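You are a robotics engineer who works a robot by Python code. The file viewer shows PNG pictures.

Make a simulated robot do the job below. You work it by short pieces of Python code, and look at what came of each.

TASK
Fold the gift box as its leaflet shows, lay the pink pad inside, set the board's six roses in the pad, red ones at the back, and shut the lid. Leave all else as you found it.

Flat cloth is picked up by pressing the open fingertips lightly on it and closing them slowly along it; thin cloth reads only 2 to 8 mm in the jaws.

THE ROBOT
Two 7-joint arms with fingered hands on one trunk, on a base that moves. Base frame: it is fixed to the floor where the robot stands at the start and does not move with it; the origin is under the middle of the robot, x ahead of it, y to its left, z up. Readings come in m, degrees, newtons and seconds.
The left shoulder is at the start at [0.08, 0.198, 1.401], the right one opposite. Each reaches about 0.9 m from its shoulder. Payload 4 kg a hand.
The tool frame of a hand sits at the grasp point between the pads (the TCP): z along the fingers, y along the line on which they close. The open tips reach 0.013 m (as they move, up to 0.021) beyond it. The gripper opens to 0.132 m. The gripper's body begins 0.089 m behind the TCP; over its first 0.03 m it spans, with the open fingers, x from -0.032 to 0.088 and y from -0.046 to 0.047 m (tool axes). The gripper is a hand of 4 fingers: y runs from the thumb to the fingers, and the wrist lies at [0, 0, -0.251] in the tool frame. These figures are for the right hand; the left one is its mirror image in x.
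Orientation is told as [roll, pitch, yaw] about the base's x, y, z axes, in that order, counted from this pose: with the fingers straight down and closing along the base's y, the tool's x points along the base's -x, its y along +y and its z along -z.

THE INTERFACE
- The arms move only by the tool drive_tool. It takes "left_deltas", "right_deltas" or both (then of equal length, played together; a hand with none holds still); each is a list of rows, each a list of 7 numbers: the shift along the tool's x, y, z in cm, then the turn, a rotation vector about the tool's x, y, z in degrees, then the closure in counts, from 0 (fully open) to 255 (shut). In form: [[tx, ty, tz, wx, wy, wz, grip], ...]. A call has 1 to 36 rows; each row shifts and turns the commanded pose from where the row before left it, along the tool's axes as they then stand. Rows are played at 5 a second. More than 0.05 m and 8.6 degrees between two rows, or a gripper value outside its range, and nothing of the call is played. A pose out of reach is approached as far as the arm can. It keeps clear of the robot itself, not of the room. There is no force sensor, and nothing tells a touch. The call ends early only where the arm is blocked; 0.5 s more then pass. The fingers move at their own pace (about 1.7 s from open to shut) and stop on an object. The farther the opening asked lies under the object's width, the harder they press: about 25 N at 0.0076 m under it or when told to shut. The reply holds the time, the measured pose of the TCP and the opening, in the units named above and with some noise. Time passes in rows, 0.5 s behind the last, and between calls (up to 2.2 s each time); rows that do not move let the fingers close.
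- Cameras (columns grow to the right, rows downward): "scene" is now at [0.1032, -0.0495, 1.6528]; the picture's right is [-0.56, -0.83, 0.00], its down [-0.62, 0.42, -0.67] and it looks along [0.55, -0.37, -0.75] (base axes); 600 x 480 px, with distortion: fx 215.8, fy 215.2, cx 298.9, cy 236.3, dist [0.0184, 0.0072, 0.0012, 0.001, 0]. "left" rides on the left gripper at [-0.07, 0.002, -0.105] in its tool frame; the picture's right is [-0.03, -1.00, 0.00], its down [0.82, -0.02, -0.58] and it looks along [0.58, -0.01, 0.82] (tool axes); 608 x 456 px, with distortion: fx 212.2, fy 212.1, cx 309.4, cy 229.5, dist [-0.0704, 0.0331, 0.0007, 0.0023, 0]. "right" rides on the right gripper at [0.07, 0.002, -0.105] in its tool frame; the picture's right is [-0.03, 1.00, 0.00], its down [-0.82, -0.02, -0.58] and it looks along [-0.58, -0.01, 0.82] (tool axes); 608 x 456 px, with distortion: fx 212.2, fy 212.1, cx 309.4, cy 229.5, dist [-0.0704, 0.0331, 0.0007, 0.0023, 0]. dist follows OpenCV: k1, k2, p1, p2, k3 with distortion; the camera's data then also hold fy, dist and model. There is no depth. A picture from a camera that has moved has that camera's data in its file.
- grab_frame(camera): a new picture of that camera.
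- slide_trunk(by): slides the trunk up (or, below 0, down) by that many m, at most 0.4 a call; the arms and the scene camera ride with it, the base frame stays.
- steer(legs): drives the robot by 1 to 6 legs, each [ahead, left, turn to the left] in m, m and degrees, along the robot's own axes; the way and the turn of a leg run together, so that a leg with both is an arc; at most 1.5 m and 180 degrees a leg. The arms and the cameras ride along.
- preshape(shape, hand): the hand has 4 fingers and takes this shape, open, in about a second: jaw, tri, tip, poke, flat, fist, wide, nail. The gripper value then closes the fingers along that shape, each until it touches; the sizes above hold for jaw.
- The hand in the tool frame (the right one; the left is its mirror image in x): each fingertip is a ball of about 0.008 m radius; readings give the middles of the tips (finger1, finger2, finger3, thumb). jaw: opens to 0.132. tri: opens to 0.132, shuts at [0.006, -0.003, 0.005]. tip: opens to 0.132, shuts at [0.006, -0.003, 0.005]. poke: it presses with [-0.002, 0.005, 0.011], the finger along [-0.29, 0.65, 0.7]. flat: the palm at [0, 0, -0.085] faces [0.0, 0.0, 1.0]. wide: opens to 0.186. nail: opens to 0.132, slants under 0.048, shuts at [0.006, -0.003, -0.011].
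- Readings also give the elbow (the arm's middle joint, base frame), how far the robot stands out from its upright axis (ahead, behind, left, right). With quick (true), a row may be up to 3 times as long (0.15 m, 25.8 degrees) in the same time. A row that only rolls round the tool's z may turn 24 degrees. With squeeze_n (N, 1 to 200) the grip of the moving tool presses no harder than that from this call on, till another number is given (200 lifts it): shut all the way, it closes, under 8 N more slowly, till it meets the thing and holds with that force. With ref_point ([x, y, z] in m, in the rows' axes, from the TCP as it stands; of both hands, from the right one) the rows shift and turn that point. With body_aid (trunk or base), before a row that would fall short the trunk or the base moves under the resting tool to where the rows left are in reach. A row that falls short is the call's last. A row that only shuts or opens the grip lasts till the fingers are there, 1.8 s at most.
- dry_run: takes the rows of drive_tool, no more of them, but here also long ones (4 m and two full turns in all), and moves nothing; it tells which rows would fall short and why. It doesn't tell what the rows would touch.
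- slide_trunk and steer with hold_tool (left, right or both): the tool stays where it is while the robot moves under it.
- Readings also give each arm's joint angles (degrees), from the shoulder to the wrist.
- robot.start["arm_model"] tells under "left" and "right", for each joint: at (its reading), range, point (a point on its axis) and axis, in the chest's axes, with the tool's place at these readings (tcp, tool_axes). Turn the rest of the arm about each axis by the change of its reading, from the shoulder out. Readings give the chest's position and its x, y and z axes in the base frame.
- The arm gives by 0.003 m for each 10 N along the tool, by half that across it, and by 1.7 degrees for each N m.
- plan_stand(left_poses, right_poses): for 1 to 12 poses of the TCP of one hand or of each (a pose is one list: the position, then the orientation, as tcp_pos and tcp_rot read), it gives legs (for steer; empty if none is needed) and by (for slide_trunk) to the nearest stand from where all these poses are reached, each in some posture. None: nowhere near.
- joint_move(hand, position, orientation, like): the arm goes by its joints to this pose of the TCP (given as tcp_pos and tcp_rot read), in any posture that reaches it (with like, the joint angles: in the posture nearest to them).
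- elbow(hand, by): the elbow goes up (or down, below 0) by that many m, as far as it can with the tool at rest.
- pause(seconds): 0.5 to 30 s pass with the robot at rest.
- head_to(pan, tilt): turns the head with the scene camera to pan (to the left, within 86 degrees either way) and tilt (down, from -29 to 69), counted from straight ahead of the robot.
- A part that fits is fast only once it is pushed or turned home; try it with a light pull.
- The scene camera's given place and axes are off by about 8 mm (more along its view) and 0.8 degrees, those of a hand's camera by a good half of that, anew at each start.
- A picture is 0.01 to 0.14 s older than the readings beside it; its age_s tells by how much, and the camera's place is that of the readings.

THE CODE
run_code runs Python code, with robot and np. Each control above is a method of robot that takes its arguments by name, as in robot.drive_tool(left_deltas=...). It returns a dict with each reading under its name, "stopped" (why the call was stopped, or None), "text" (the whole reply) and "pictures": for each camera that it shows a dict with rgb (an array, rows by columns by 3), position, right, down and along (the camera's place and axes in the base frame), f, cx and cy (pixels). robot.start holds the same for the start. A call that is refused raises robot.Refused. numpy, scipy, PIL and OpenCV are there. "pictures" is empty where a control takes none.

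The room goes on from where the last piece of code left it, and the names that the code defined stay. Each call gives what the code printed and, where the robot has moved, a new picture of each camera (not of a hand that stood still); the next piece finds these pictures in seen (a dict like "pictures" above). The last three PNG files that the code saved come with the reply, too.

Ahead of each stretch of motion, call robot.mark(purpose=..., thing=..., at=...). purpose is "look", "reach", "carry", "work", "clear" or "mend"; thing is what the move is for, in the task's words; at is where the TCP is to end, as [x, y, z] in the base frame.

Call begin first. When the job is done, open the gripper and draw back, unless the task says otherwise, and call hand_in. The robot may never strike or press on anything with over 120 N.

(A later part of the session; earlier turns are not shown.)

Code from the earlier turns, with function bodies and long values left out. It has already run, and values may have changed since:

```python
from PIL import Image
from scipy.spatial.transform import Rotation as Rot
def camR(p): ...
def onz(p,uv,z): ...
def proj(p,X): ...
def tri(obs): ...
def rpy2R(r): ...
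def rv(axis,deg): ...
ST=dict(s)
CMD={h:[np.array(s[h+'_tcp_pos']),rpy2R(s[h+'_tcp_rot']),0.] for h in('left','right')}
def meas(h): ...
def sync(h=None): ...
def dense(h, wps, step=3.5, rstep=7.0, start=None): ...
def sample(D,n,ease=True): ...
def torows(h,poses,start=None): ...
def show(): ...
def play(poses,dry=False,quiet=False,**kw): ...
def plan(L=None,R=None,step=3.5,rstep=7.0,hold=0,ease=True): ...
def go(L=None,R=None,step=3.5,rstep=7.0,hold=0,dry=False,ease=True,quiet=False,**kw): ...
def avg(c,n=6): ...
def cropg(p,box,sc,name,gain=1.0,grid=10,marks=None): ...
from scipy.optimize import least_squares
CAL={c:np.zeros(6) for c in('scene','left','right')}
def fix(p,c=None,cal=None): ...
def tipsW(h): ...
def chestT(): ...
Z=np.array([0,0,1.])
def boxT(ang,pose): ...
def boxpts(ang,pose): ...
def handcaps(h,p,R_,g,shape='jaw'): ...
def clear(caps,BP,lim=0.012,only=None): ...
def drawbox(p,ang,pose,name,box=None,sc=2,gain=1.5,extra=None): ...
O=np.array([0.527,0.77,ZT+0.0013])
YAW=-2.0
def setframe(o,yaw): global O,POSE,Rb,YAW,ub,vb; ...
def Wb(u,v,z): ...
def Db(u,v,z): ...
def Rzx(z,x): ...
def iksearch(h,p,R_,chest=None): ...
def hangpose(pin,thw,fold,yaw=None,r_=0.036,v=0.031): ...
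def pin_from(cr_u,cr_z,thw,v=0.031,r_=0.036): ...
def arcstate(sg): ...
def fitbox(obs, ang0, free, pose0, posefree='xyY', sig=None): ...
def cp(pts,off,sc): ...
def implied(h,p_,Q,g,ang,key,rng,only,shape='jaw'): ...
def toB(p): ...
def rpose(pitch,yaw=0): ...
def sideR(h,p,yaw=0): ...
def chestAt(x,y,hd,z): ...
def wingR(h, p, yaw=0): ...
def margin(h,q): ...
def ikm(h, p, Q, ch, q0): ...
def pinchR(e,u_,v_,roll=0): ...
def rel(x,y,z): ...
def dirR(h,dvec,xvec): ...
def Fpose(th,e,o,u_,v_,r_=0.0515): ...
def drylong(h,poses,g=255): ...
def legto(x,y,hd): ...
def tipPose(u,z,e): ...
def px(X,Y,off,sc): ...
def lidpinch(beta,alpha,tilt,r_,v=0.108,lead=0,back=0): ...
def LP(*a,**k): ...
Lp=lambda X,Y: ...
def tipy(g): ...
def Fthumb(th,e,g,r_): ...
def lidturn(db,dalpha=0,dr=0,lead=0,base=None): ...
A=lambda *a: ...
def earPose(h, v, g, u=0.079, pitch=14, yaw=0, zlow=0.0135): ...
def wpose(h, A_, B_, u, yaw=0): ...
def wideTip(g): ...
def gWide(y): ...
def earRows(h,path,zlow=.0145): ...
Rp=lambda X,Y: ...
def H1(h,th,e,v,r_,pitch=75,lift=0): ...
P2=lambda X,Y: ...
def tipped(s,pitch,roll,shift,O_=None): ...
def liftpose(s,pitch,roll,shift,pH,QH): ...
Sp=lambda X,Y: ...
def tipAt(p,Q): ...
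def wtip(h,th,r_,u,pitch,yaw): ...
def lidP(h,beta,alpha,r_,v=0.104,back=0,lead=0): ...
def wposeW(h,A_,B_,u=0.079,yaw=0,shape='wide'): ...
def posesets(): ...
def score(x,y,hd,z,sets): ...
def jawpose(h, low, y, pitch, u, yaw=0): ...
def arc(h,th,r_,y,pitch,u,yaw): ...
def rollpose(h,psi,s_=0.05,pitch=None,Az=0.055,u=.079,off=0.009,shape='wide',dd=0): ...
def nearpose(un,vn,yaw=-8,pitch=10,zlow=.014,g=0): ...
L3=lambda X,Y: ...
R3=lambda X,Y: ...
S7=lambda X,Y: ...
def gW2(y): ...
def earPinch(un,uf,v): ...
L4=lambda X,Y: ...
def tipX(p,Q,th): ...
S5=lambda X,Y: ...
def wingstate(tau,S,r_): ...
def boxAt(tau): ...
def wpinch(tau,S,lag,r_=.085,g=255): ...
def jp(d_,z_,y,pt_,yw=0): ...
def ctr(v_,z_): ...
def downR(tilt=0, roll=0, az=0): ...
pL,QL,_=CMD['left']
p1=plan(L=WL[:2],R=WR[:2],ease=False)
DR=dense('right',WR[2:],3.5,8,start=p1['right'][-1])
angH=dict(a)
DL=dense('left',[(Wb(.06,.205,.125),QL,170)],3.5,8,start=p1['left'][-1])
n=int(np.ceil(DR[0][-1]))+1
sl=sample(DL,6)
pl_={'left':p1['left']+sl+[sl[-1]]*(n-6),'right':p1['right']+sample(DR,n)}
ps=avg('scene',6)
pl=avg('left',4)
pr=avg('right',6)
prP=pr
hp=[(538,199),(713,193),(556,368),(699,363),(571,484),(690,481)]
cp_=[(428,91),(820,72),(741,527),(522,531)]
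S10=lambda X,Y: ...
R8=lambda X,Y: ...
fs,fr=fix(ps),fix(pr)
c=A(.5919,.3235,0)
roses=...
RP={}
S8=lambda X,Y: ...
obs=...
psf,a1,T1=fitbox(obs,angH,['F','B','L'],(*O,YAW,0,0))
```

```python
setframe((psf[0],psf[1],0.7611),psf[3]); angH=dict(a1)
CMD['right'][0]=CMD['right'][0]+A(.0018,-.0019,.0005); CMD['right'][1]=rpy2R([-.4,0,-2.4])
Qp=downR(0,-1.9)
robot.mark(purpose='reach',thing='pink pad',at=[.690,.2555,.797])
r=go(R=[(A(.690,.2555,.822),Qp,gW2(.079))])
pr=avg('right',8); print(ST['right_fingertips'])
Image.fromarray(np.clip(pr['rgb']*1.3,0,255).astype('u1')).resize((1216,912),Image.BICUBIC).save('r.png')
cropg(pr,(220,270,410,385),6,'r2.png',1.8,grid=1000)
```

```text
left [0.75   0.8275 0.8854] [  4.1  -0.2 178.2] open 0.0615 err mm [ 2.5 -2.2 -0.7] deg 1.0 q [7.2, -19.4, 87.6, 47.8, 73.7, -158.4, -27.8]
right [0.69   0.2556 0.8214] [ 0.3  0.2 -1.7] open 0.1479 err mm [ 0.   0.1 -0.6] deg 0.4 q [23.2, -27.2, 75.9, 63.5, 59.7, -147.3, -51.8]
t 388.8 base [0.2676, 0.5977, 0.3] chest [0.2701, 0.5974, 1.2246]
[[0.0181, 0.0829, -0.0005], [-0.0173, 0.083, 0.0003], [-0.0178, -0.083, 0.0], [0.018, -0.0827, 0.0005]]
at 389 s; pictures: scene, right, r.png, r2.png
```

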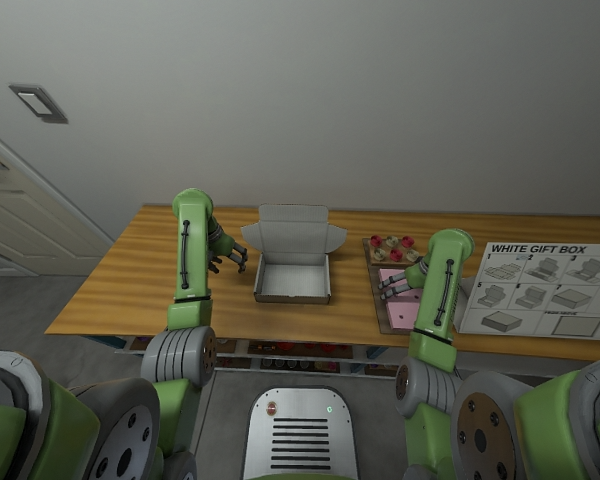

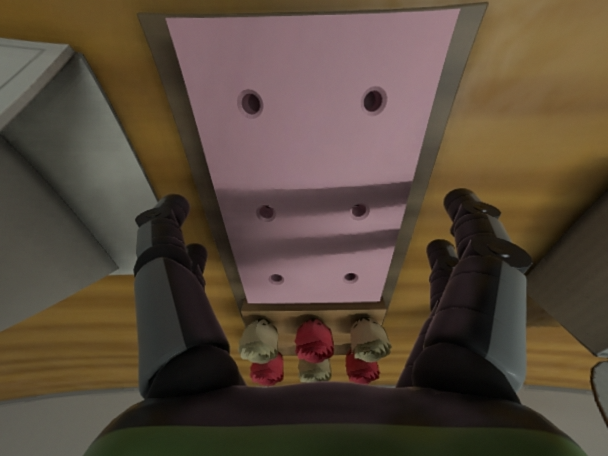

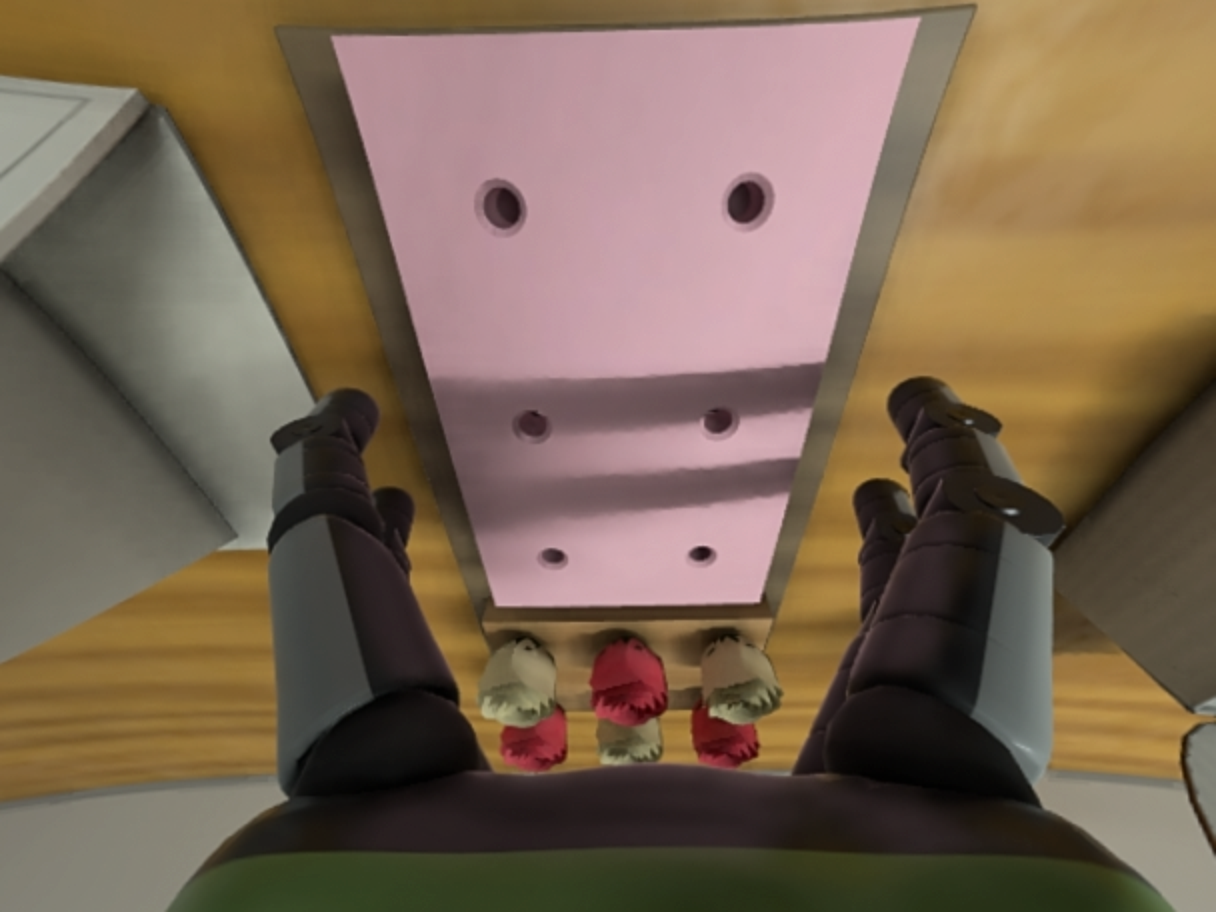

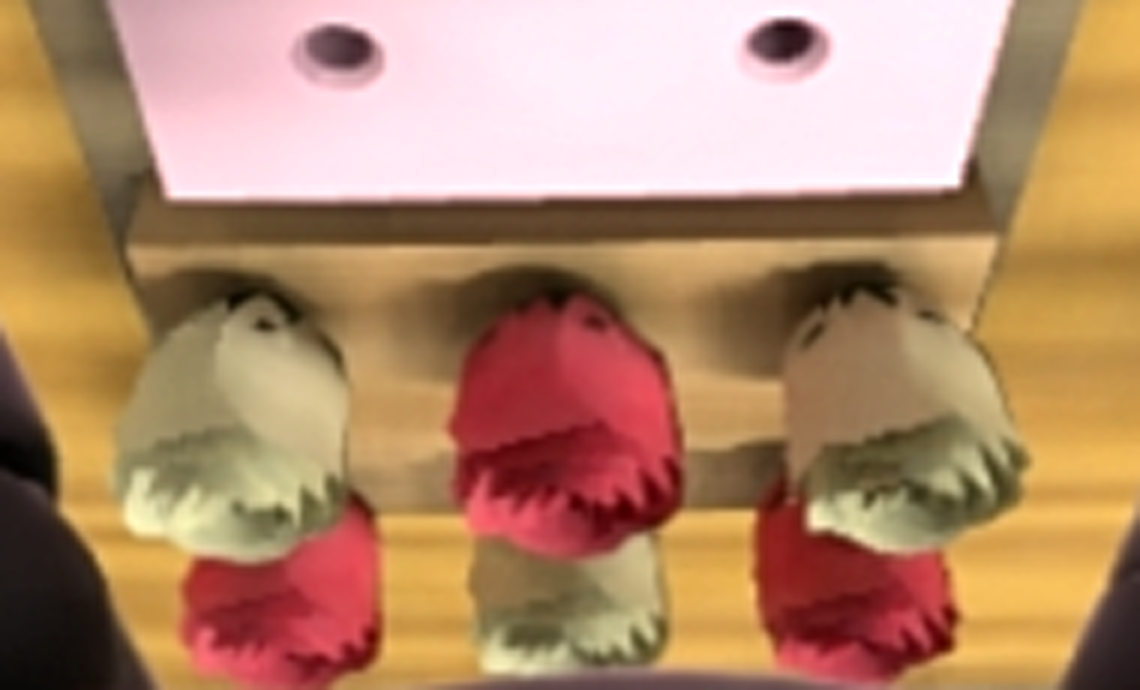

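```python
prP2=pr
hp2=[(501,207),(749,202),(532,426),(719,423),(553,559),(702,556)]; cp2=[(330,36),(920,17),(761,602),(495,606)]
def padpts(x):
    cx,cy,z,yw,L_,W_,hx,hy=x[:8]; R_=rv(Z,yw)
    loc=[(-hx,-hy),(-hx,hy),(0,-hy),(0,hy),(hx,-hy),(hx,hy),(-L_/2,-W_/2),(-L_/2,W_/2),(L_/2,W_/2),(L_/2,-W_/2)]
    return np.array([A(cx,cy,z)+R_@A(a_,b_,0) for a_,b_ in loc])
def rot_cam(p,v):
    q=dict(fix(p)); Rn=camR(q)@Rot.from_rotvec(np.radians(v)).as_matrix(); q['right'],q['down'],q['along']=Rn.T; return q
def f(x):
    P=padpts(x); return np.r_[(proj(rot_cam(prP,x[8:11]),P)-[P2(*t) for t in hp+cp_]).ravel(),(proj(rot_cam(prP2,x[11:14]),P)-[P2(*t) for t in hp2+cp2]).ravel(),x[8:14]*2]
o=least_squares(f,[.69,.255,.8,-2,.203,.13,.0673,.0325,0,0,0,0,0,0],x_scale=[.01]*3+[1]+[.01]*4+[1]*6); print(o.x.round(4),np.abs(o.fun).max().round(2)); PAD=o.x[:8].copy()
q1,q2=rot_cam(prP,o.x[8:11]),rot_cam(prP2,o.x[11:14])
for nm,a_,b_ in(('tray FL',(871,57),(976,6)),('tray FR',(380,82),(275,28))): print(nm,tri([(q1,P2(*a_)),(q2,P2(*b_))]))
R6=lambda X,Y:px(X,Y,(220,270),6)
print('board',tri([(q1,R8(1100,148)),(q2,R6(998,235)),(fs,S10(165,370))]))
# hole sizes
c=onz(q2,P2(749,202),PAD[2])[0]; print('rim',np.linalg.norm(onz(q2,P2(723,202),PAD[2])-onz(q2,P2(775,202),PAD[2])),'bore',np.linalg.norm(onz(q2,P2(729,202),PAD[2]-.003)-onz(q2,P2(765,202),PAD[2]-.003)))
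ros2={'FL':R6(905,420),'FM':R6(566,425),'FR':R6(232,428)}
for k,v in ros2.items(): print(k,tri([(q1,roses[k][1]),(q2,v),(fs,roses[k][0])]))
```

```text
[ 0.6891  0.2562  0.8009 -1.9076  0.1998  0.1285  0.0669  0.0324  0.1867  0.0906  0.0649  0.2632  0.0059  0.001 ] 0.97
tray FL (array([0.5854, 0.3514, 0.7728]), [array([0. , 0.3]), array([ 0.1, -0.4])])
tray FR (array([0.5791, 0.1674, 0.7717]), [array([ 0. , -0.1]), array([0. , 0.1])])
board (array([0.829 , 0.3337, 0.7847]), [array([-0.1,  0.7]), array([-0.1,  0. ]), array([-0.1,  0.2])])
rim 0.013702502866495709 bore 0.009707229894677441
FL (array([0.8418, 0.3097, 0.8147]), [array([-0.2, -0. ]), array([-1. ,  1.9]), array([-0.4,  0.4])])
FM (array([0.8403, 0.2503, 0.8136]), [array([-0.6, -0. ]), array([-0.6,  1.4]), array([-0.5,  0.3])])
FR (array([0.8391, 0.19  , 0.8131]), [array([-0.4, -0.2]), array([-1.1,  1.1]), array([-0.5,  0.2])])
at 389 s; pictures: none, as the robot has not moved
```

```python
h='right'
pg=A(.6891,.2562,.7965)
r=go(R=[(pg,Qp,gW2(.076))],step=2,quiet=True)
r=go(R=[(None,None,110)],hold=2,squeeze_n=10); print(tipsW('right').round(4))
for sg in(1,-1):
    Qb=downR(0,YAW+90*sg); Qm=downR(0,-1.9+62*sg)
    W=[(pg+A(0,.003,.03),Qp,110),(A(.70,.34,.875),Qm,110),(A(.735,.47,.88),Qb,110),(Wb(.079,0,.118),Qb,110),(Wb(.079,0,.04),Qb,110)]
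    q=np.array(ST['right_joint angles']); out=[]
    for w in W: q,e=ikm(h,w[0],w[1],chestT(),q); out.append((q.round(0).tolist(),round(e,1)))
    print(sg,out); print(drylong(h,[w[:2] for w in W],110))
```

```text
left [0.7499 0.8276 0.8852] [  4.2  -0.2 178.3] open 0.0615 err mm [ 2.4 -2.1 -0.9] deg 0.9 q [7.2, -19.4, 87.5, 47.8, 73.7, -158.4, -27.8]
right [0.6894 0.2561 0.7972] [ 0.3  0.1 -1.7] open 0.1284 err mm [ 0.3 -0.1  0.7] deg 0.4 q [23.2, -25.8, 70.1, 65.7, 55.9, -142.3, -55.7]
t 391.3 base [0.2676, 0.5977, 0.3] chest [0.2699, 0.5977, 1.2246]
[[0.6728 0.3265 0.7915]
 [0.7093 0.3256 0.7913]
 [0.7055 0.1838 0.7908]
 [0.6691 0.185  0.7925]]
1 [([23.0, -28.0, 77.0, 63.0, 60.0, -147.0, -51.0], np.float64(0.0)), ([10.0, -34.0, 92.0, 58.0, 67.0, -156.0, -93.0], np.float64(0.1)), ([-10.0, -23.0, 89.0, 50.0, 66.0, -154.0, -102.0], np.float64(0.0)), ([-29.0, -2.0, 77.0, 36.0, 59.0, -146.0, -90.0], np.float64(0.0)), ([-29.0, -4.0, 70.0, 36.0, 46.0, -128.0, -103.0], np.float64(0.0))]
every row is in reach
-1 [([23.0, -28.0, 77.0, 63.0, 60.0, -147.0, -51.0], np.float64(0.0)), ([10.0, -34.0, 92.0, 58.0, 67.0, -156.0, 31.0], np.float64(0.1)), ([-10.0, -23.0, 89.0, 50.0, 66.0, -154.0, 78.0], np.float64(0.0)), ([-29.0, -2.0, 77.0, 36.0, 59.0, -146.0, 90.0], np.float64(0.0)), ([-29.0, -4.0, 70.0, 36.0, 46.0, -128.0, 77.0], np.float64(0.0))]
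every row is in reach
at 391 s; pictures: scene, right
```

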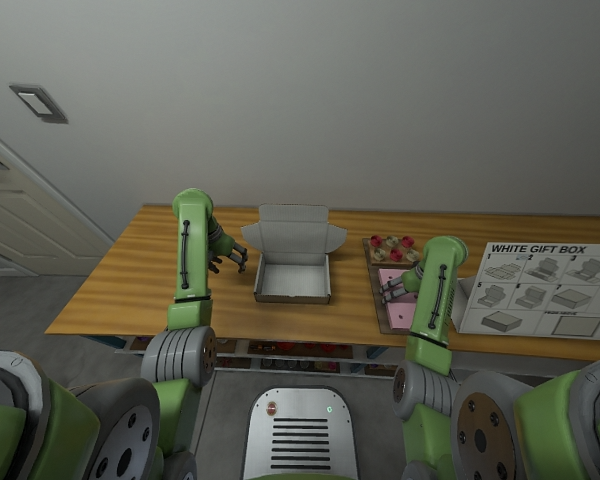

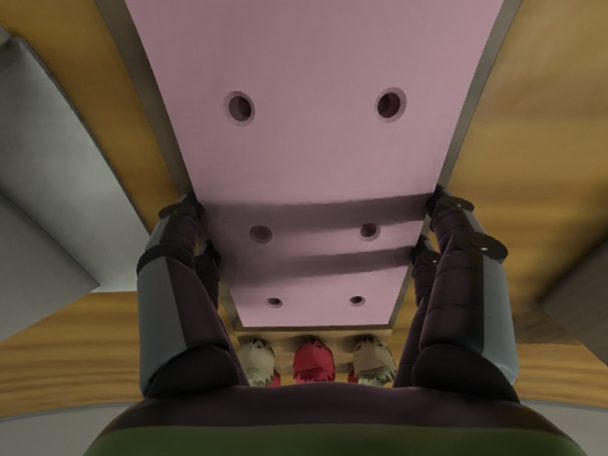

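```python
Qb=downR(0,YAW+90); Qm=downR(0,-1.9+58)
W=[(pg+A(0,.003,.03),Qp,110,2.0),(A(.70,.34,.872),Qm,110),(A(.735,.47,.878),Qb,110),(Wb(.079,0,.115),Qb,110)]
robot.mark(purpose='carry',thing='pink pad',at=[float(x) for x in Wb(.079,0,.04)])
r=go(R=W,rstep=8)
ps=avg('scene',6); pl=avg('left',4); pr=avg('right',6); print(ST['right_fingertips'])
drawbox(pr,angH,POSE,'r.png',None,2,gain=1.3); drawbox(pl,angH,POSE,'l.png',None,2,gain=1.2); drawbox(ps,angH,POSE,'s.png',(220,180,380,320),6)
```

```text
left [0.7504 0.8287 0.8863] [  4.2  -0.2 178.3] open 0.0615 err mm [ 2.9 -1.   0.2] deg 0.9 q [7.2, -19.2, 86.6, 48.6, 74.3, -159.0, -27.2]
right [0.7567 0.6228 0.8747] [ 0.2  0.  87.9] open 0.1285 err mm [ 1.9 -0.4 -1.4] deg 0.2 q [-28.7, -0.7, 72.2, 42.2, 62.2, -150.4, -87.0]
t 396.2 base [0.2676, 0.5977, 0.3] chest [0.2706, 0.5994, 1.2258]
[[0.018, 0.0712, 0.006], [-0.0178, 0.07, 0.0062], [-0.0182, -0.0718, 0.006], [0.0181, -0.0715, 0.0053]]
at 396 s; pictures: scene, right, r.png, l.png, s.png
```

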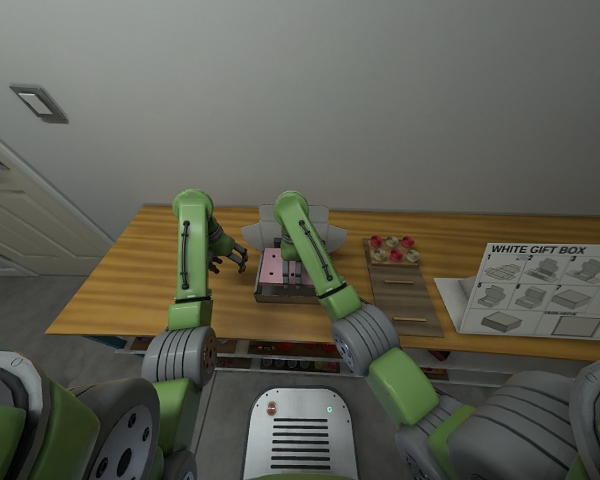

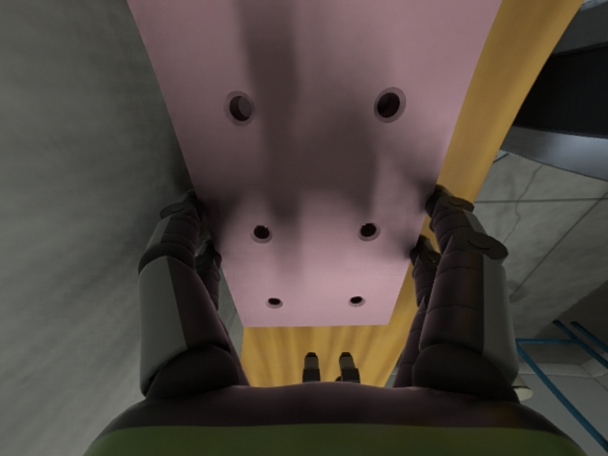

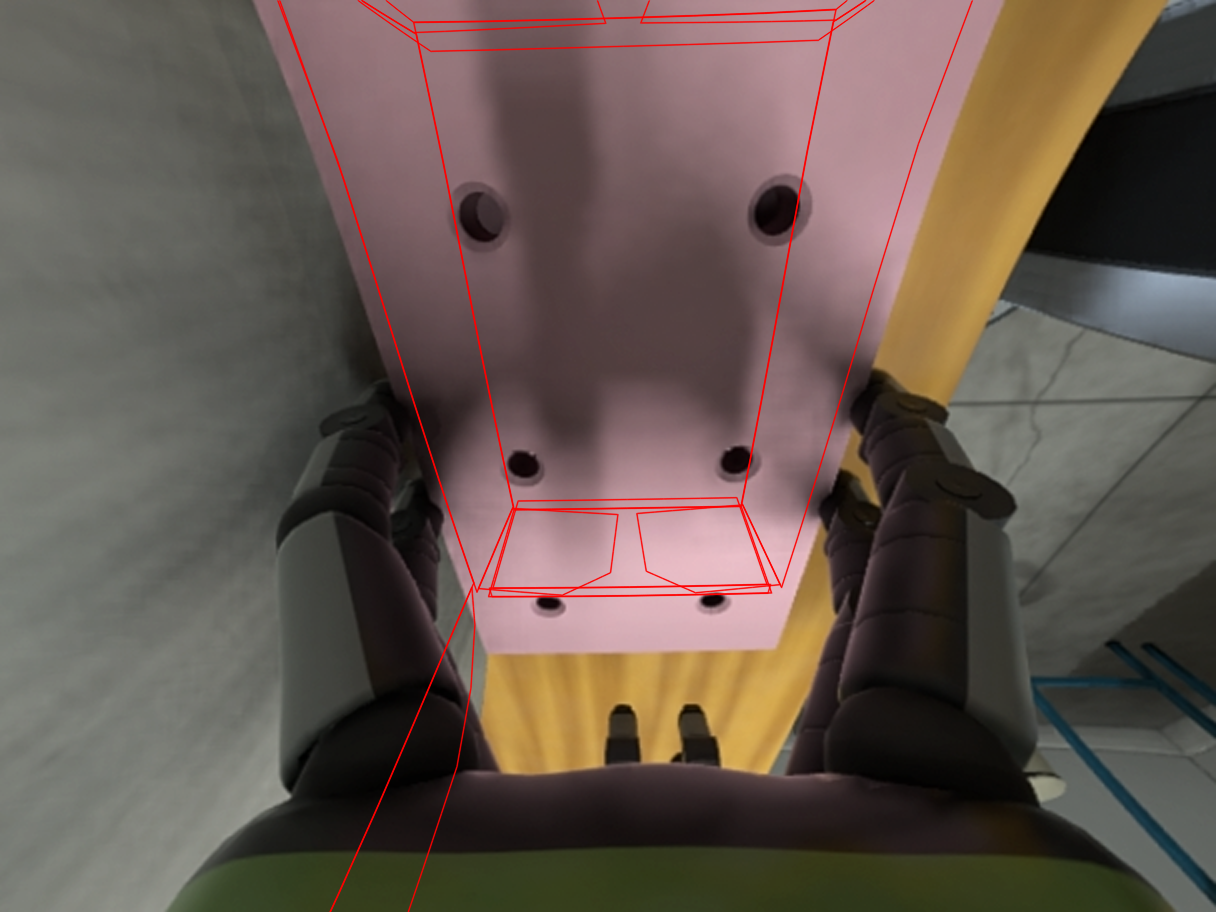

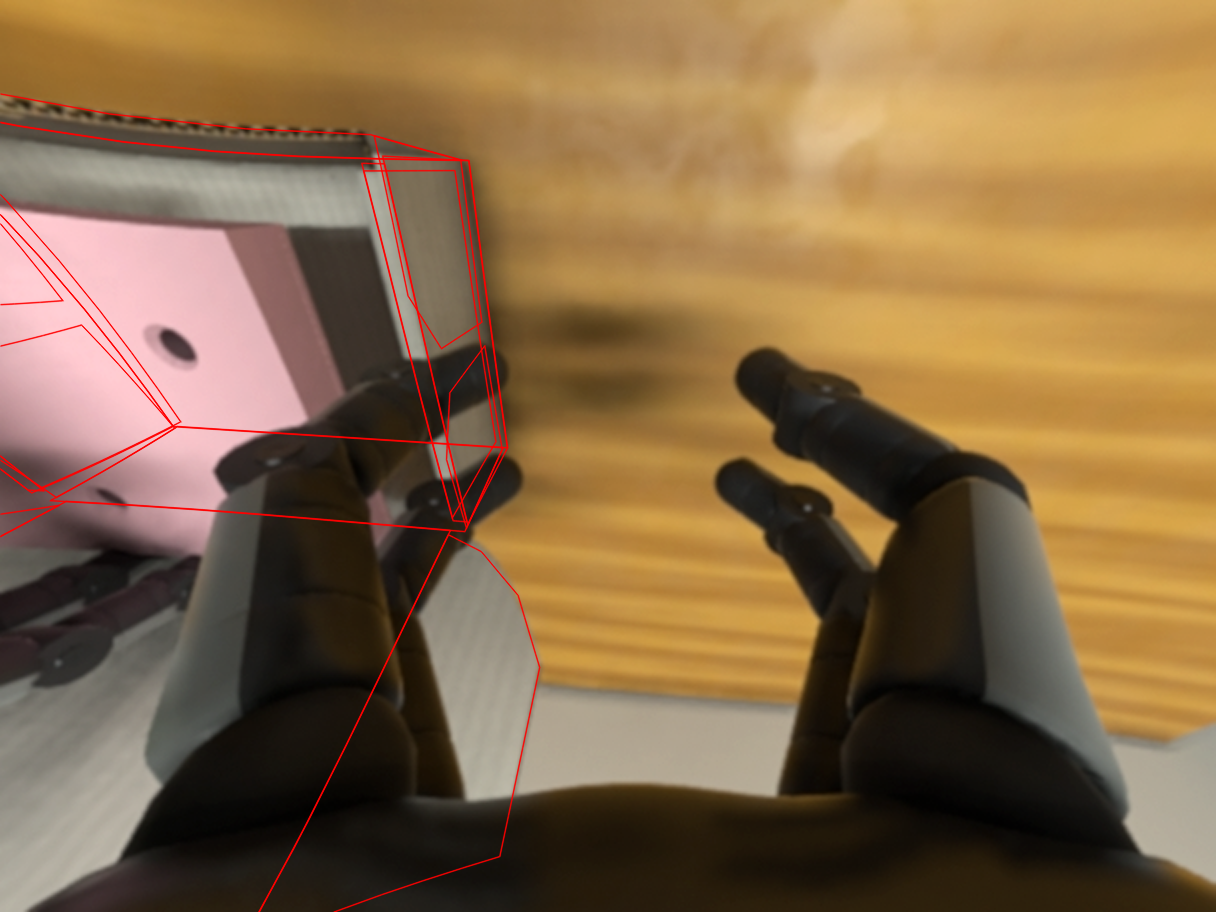

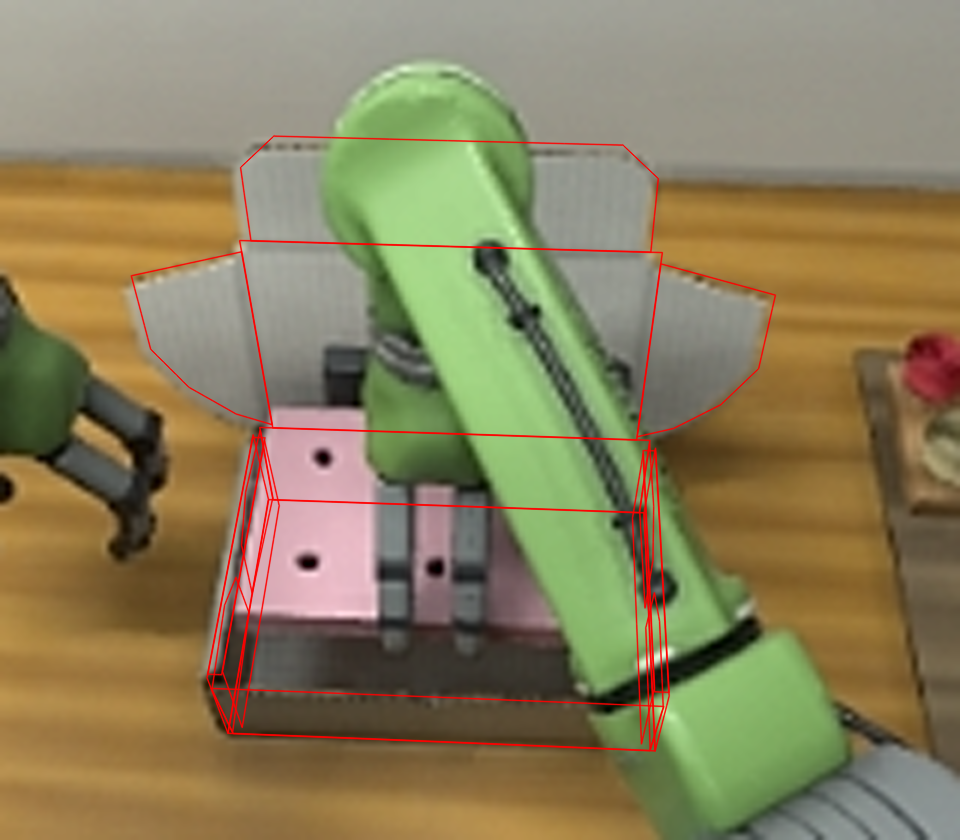

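```python
fl=fix(pl); pm,Qm_=meas('right'); ztop=pm[2]+.0038
c=onz(fl,P2(225,228),ztop)[0]; print('top corner',toB(c).round(4),'expected',(toB(pm)+A(-.0642,.1,0)).round(4))
for t in(.016,.018,.02,.022,.024,.028): print(t,((proj(fl,c-t*Z)[0]+.5)*2).round(0))
print(toB(onz(fl,P2(171,343),ztop)[0]).round(4),(toB(pm)+A(-.0324,.0669,0)).round(4))
fr=fix(pr); print([toB(onz(fr,P2(*x),ztop)[0]).round(4) for x in((479,217),(780,210),(523,468),(738,464),(548,606),(714,603))])
```

```text
top corner [0.0164 0.1013 0.1174] expected [0.0167 0.0996 0.1136]
0.016 [274. 222.]
0.018 [280. 221.]
0.02 [285. 221.]
0.022 [290. 220.]
0.024 [295. 220.]
0.028 [304. 218.]
[0.0476 0.0673 0.1174] [0.0485 0.0665 0.1136]
[array([ 0.1117, -0.0661,  0.1174]), array([ 0.0466, -0.0662,  0.1174]), array([0.1117, 0.0015, 0.1174]), array([0.0464, 0.0013, 0.1174]), array([0.1121, 0.0697, 0.1174]), array([0.046 , 0.0692, 0.1174])]
at 396 s; pictures: none, as the robot has not moved
```

```python
tgt=Wb(.0795,-.0005,.040)-A(.0019,-.0004,-.001)
r=go(R=[(tgt+.03*Z,Qb,110,3.0),(tgt,Qb,110,1.2)])
pl=avg('left',3); drawbox(pl,angH,POSE,'l0.png',(0,30,300,300),3,gain=1.2)
```

```text
left [0.75   0.8287 0.8865] [  4.2  -0.2 178.3] open 0.0615 err mm [ 2.5 -1.   0.4] deg 0.9 q [7.2, -19.2, 86.6, 48.7, 74.2, -159.0, -27.2]
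right [0.7537 0.6237 0.8042] [ 0.1  0.  87.9] open 0.1284 err mm [0.3 0.6 2.1] deg 0.1 q [-28.8, -0.7, 58.4, 50.0, 52.0, -137.4, -97.1]
t 397.5 base [0.2676, 0.5977, 0.3] chest [0.2686, 0.5983, 1.2265]
at 398 s; pictures: scene, right, l0.png
```

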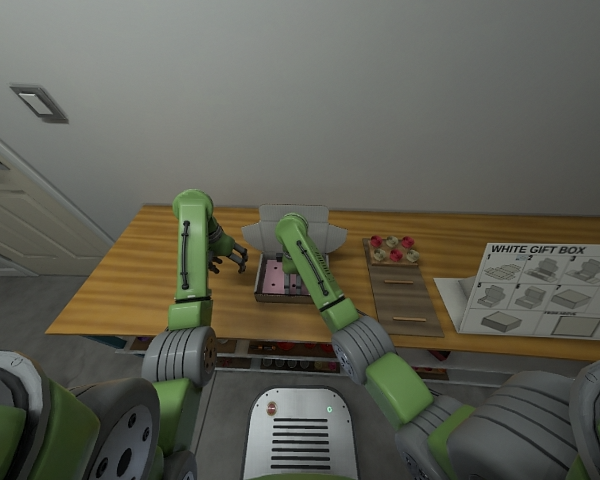

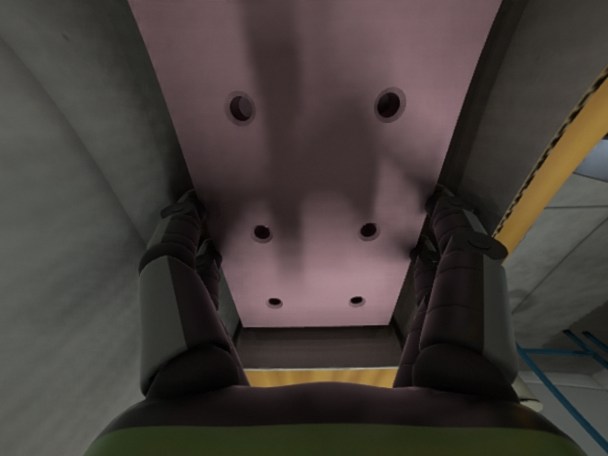

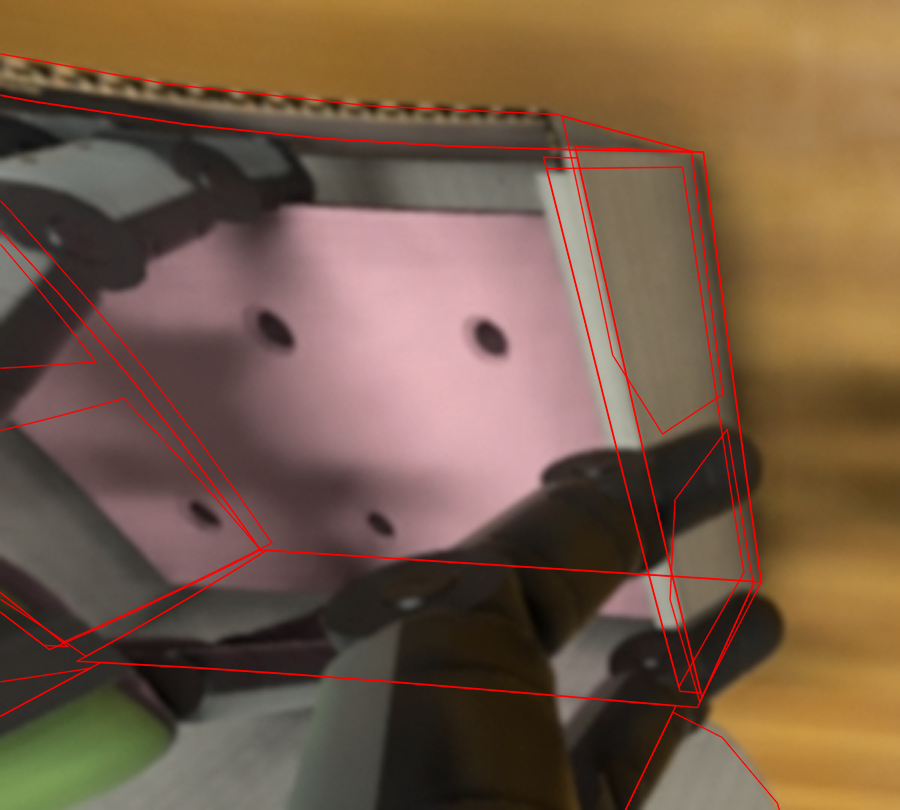

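```python
import inspect
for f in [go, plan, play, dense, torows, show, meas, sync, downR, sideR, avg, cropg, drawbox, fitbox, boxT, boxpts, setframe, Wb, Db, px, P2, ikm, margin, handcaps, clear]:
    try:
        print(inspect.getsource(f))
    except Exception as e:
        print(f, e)
print(CMD)
show()
```

```text
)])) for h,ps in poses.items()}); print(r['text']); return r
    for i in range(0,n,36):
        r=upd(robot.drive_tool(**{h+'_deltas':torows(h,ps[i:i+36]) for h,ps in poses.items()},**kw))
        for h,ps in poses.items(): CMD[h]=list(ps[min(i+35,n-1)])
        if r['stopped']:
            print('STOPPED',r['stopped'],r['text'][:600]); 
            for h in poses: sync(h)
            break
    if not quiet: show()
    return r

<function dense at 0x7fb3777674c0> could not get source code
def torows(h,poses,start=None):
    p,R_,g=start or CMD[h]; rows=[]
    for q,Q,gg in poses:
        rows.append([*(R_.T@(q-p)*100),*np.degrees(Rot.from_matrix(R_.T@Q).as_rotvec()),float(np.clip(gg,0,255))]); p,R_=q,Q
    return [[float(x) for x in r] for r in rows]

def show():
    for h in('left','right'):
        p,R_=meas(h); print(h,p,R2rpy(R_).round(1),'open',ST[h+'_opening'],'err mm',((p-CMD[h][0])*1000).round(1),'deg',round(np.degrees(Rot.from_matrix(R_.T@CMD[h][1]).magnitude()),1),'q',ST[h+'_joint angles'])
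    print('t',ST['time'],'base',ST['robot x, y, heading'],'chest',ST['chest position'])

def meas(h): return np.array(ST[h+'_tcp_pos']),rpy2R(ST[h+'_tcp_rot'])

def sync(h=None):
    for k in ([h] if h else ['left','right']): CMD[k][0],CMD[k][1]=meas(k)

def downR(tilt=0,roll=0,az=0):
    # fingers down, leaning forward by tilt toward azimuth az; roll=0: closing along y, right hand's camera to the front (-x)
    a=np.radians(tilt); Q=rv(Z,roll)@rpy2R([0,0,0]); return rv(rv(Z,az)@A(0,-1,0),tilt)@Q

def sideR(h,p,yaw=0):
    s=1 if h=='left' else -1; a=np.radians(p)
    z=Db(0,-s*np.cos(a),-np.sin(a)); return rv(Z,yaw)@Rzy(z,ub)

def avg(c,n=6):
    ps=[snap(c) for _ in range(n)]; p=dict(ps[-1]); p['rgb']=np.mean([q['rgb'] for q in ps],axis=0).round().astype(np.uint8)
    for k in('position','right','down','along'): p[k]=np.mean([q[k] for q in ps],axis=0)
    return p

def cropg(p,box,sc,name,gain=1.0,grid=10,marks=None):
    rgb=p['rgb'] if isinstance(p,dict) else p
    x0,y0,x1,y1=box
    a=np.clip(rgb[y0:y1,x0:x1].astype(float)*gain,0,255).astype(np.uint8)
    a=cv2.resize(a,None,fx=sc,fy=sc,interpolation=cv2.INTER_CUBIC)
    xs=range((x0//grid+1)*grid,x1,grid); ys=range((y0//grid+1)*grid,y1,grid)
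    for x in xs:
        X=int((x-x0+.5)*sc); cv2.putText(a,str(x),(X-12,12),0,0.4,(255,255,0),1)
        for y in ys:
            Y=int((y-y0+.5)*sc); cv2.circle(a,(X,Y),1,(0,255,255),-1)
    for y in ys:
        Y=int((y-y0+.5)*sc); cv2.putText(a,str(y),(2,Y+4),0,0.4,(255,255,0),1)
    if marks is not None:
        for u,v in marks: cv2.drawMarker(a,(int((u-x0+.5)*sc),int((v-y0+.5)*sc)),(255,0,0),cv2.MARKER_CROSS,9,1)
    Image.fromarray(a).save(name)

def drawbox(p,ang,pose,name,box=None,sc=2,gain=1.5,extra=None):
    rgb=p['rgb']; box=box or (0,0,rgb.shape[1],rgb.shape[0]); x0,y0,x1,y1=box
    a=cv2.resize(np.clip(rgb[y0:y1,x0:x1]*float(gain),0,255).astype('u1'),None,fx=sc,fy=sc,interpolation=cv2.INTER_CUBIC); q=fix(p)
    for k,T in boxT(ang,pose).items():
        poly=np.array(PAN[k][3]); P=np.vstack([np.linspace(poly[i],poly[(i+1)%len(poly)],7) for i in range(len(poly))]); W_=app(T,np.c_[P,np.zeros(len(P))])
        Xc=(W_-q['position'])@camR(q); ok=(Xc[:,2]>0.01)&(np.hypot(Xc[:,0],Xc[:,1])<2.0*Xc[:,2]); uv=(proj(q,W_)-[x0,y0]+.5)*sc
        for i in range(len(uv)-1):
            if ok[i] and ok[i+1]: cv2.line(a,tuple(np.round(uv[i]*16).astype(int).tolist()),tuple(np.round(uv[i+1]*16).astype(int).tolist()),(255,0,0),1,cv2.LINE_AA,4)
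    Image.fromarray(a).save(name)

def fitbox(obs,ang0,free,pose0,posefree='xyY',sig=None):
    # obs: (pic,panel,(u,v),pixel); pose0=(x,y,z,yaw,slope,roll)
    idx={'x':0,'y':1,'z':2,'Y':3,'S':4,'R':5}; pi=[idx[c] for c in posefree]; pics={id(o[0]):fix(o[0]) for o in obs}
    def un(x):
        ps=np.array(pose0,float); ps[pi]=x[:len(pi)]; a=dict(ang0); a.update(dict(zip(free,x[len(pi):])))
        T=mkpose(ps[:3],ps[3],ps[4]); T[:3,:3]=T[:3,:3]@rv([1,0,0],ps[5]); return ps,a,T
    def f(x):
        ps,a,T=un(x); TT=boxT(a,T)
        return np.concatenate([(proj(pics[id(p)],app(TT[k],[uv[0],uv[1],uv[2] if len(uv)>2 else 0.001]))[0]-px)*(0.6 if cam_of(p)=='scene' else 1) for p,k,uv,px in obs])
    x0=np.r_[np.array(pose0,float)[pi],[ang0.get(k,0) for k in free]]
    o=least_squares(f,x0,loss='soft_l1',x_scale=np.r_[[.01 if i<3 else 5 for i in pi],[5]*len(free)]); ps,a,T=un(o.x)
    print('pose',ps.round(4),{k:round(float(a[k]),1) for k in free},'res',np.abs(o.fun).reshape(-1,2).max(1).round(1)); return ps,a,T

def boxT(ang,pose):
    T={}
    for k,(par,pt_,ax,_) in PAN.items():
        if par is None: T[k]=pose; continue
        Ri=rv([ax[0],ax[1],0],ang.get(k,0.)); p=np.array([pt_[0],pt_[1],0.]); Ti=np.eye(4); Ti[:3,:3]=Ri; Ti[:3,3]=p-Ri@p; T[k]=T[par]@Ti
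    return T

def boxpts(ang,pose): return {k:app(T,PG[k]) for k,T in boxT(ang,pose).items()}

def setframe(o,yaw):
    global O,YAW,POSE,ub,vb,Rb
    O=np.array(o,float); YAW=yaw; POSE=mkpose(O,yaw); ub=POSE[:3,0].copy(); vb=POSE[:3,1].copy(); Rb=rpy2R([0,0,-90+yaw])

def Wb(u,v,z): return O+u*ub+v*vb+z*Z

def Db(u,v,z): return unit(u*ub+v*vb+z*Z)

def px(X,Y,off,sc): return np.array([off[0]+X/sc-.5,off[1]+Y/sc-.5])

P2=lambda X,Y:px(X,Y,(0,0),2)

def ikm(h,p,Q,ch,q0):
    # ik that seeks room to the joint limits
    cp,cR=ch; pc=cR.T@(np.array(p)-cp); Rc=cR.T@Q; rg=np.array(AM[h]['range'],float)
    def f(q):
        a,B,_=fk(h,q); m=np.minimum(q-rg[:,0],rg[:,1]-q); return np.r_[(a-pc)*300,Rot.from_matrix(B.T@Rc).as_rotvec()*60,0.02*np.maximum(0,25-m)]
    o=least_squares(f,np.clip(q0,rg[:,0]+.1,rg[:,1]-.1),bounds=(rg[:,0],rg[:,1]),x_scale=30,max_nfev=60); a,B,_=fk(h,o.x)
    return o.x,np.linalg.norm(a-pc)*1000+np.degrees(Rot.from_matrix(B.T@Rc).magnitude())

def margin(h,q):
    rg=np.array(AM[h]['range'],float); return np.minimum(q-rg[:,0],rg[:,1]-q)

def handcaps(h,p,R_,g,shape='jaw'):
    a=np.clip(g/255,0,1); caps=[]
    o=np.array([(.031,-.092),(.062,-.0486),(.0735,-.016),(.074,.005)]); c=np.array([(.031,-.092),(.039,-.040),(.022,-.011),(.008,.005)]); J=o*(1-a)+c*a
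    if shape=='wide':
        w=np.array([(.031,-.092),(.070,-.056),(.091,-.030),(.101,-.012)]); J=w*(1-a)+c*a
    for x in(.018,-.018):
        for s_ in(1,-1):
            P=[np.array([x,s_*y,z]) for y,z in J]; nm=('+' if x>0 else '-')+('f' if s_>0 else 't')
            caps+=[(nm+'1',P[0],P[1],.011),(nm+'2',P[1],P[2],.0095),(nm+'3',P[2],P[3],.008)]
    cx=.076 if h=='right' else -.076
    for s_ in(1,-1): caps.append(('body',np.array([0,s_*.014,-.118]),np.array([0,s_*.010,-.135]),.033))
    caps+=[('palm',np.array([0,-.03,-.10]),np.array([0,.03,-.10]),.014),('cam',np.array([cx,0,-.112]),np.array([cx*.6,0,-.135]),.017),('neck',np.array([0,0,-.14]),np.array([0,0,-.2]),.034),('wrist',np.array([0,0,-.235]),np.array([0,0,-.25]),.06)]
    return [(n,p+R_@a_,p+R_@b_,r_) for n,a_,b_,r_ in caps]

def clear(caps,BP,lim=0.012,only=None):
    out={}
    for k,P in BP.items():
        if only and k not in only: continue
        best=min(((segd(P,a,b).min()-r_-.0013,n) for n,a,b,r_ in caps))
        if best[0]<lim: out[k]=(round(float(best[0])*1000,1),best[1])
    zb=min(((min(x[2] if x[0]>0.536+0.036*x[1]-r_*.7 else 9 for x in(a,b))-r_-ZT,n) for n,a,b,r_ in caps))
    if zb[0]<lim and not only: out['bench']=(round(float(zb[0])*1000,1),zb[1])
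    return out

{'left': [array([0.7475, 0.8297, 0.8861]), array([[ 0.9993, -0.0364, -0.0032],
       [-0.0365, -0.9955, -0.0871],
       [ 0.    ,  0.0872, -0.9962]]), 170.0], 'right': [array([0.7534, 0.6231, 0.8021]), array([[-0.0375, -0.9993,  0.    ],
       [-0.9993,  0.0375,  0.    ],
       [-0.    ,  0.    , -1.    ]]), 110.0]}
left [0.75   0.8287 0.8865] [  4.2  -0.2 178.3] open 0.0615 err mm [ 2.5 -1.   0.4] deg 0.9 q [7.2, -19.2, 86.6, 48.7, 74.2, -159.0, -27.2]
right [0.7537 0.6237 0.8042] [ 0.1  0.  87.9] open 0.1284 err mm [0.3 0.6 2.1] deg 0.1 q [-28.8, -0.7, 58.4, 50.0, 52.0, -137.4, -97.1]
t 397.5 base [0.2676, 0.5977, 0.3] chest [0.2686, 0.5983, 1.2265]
at 398 s; pictures: none, as the robot has not moved
```

```python
p0,Q0,g0=CMD['right']
robot.mark(purpose='clear',thing='pink pad',at=[float(x) for x in p0+0.085*Z])
r=go(R=[(p0,Q0,70)],hold=2)
ps=avg('scene',4); pl=avg('left',4); pr=avg('right',4)
cropg(pl,(0,0,608,456),2,'a.png',1.2,50); cropg(pr,(0,0,608,456),2,'b.png',1.2,50); cropg(ps,(150,100,450,340),4,'c.png',1.3,20)
```

```text
left [0.7501 0.8287 0.8865] [  4.2  -0.2 178.3] open 0.0615 err mm [ 2.6 -1.   0.4] deg 0.9 q [7.2, -19.1, 86.5, 48.6, 74.2, -159.0, -27.2]
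right [0.7535 0.6237 0.804 ] [-0.3  0.  87.9] open 0.1299 err mm [0.1 0.6 1.9] deg 0.3 q [-28.9, -0.7, 58.3, 50.1, 51.9, -137.3, -97.2]
t 399.4 base [0.2676, 0.5977, 0.3] chest [0.2684, 0.5982, 1.2264]
at 399 s; pictures: scene, a.png, b.png, c.png
```

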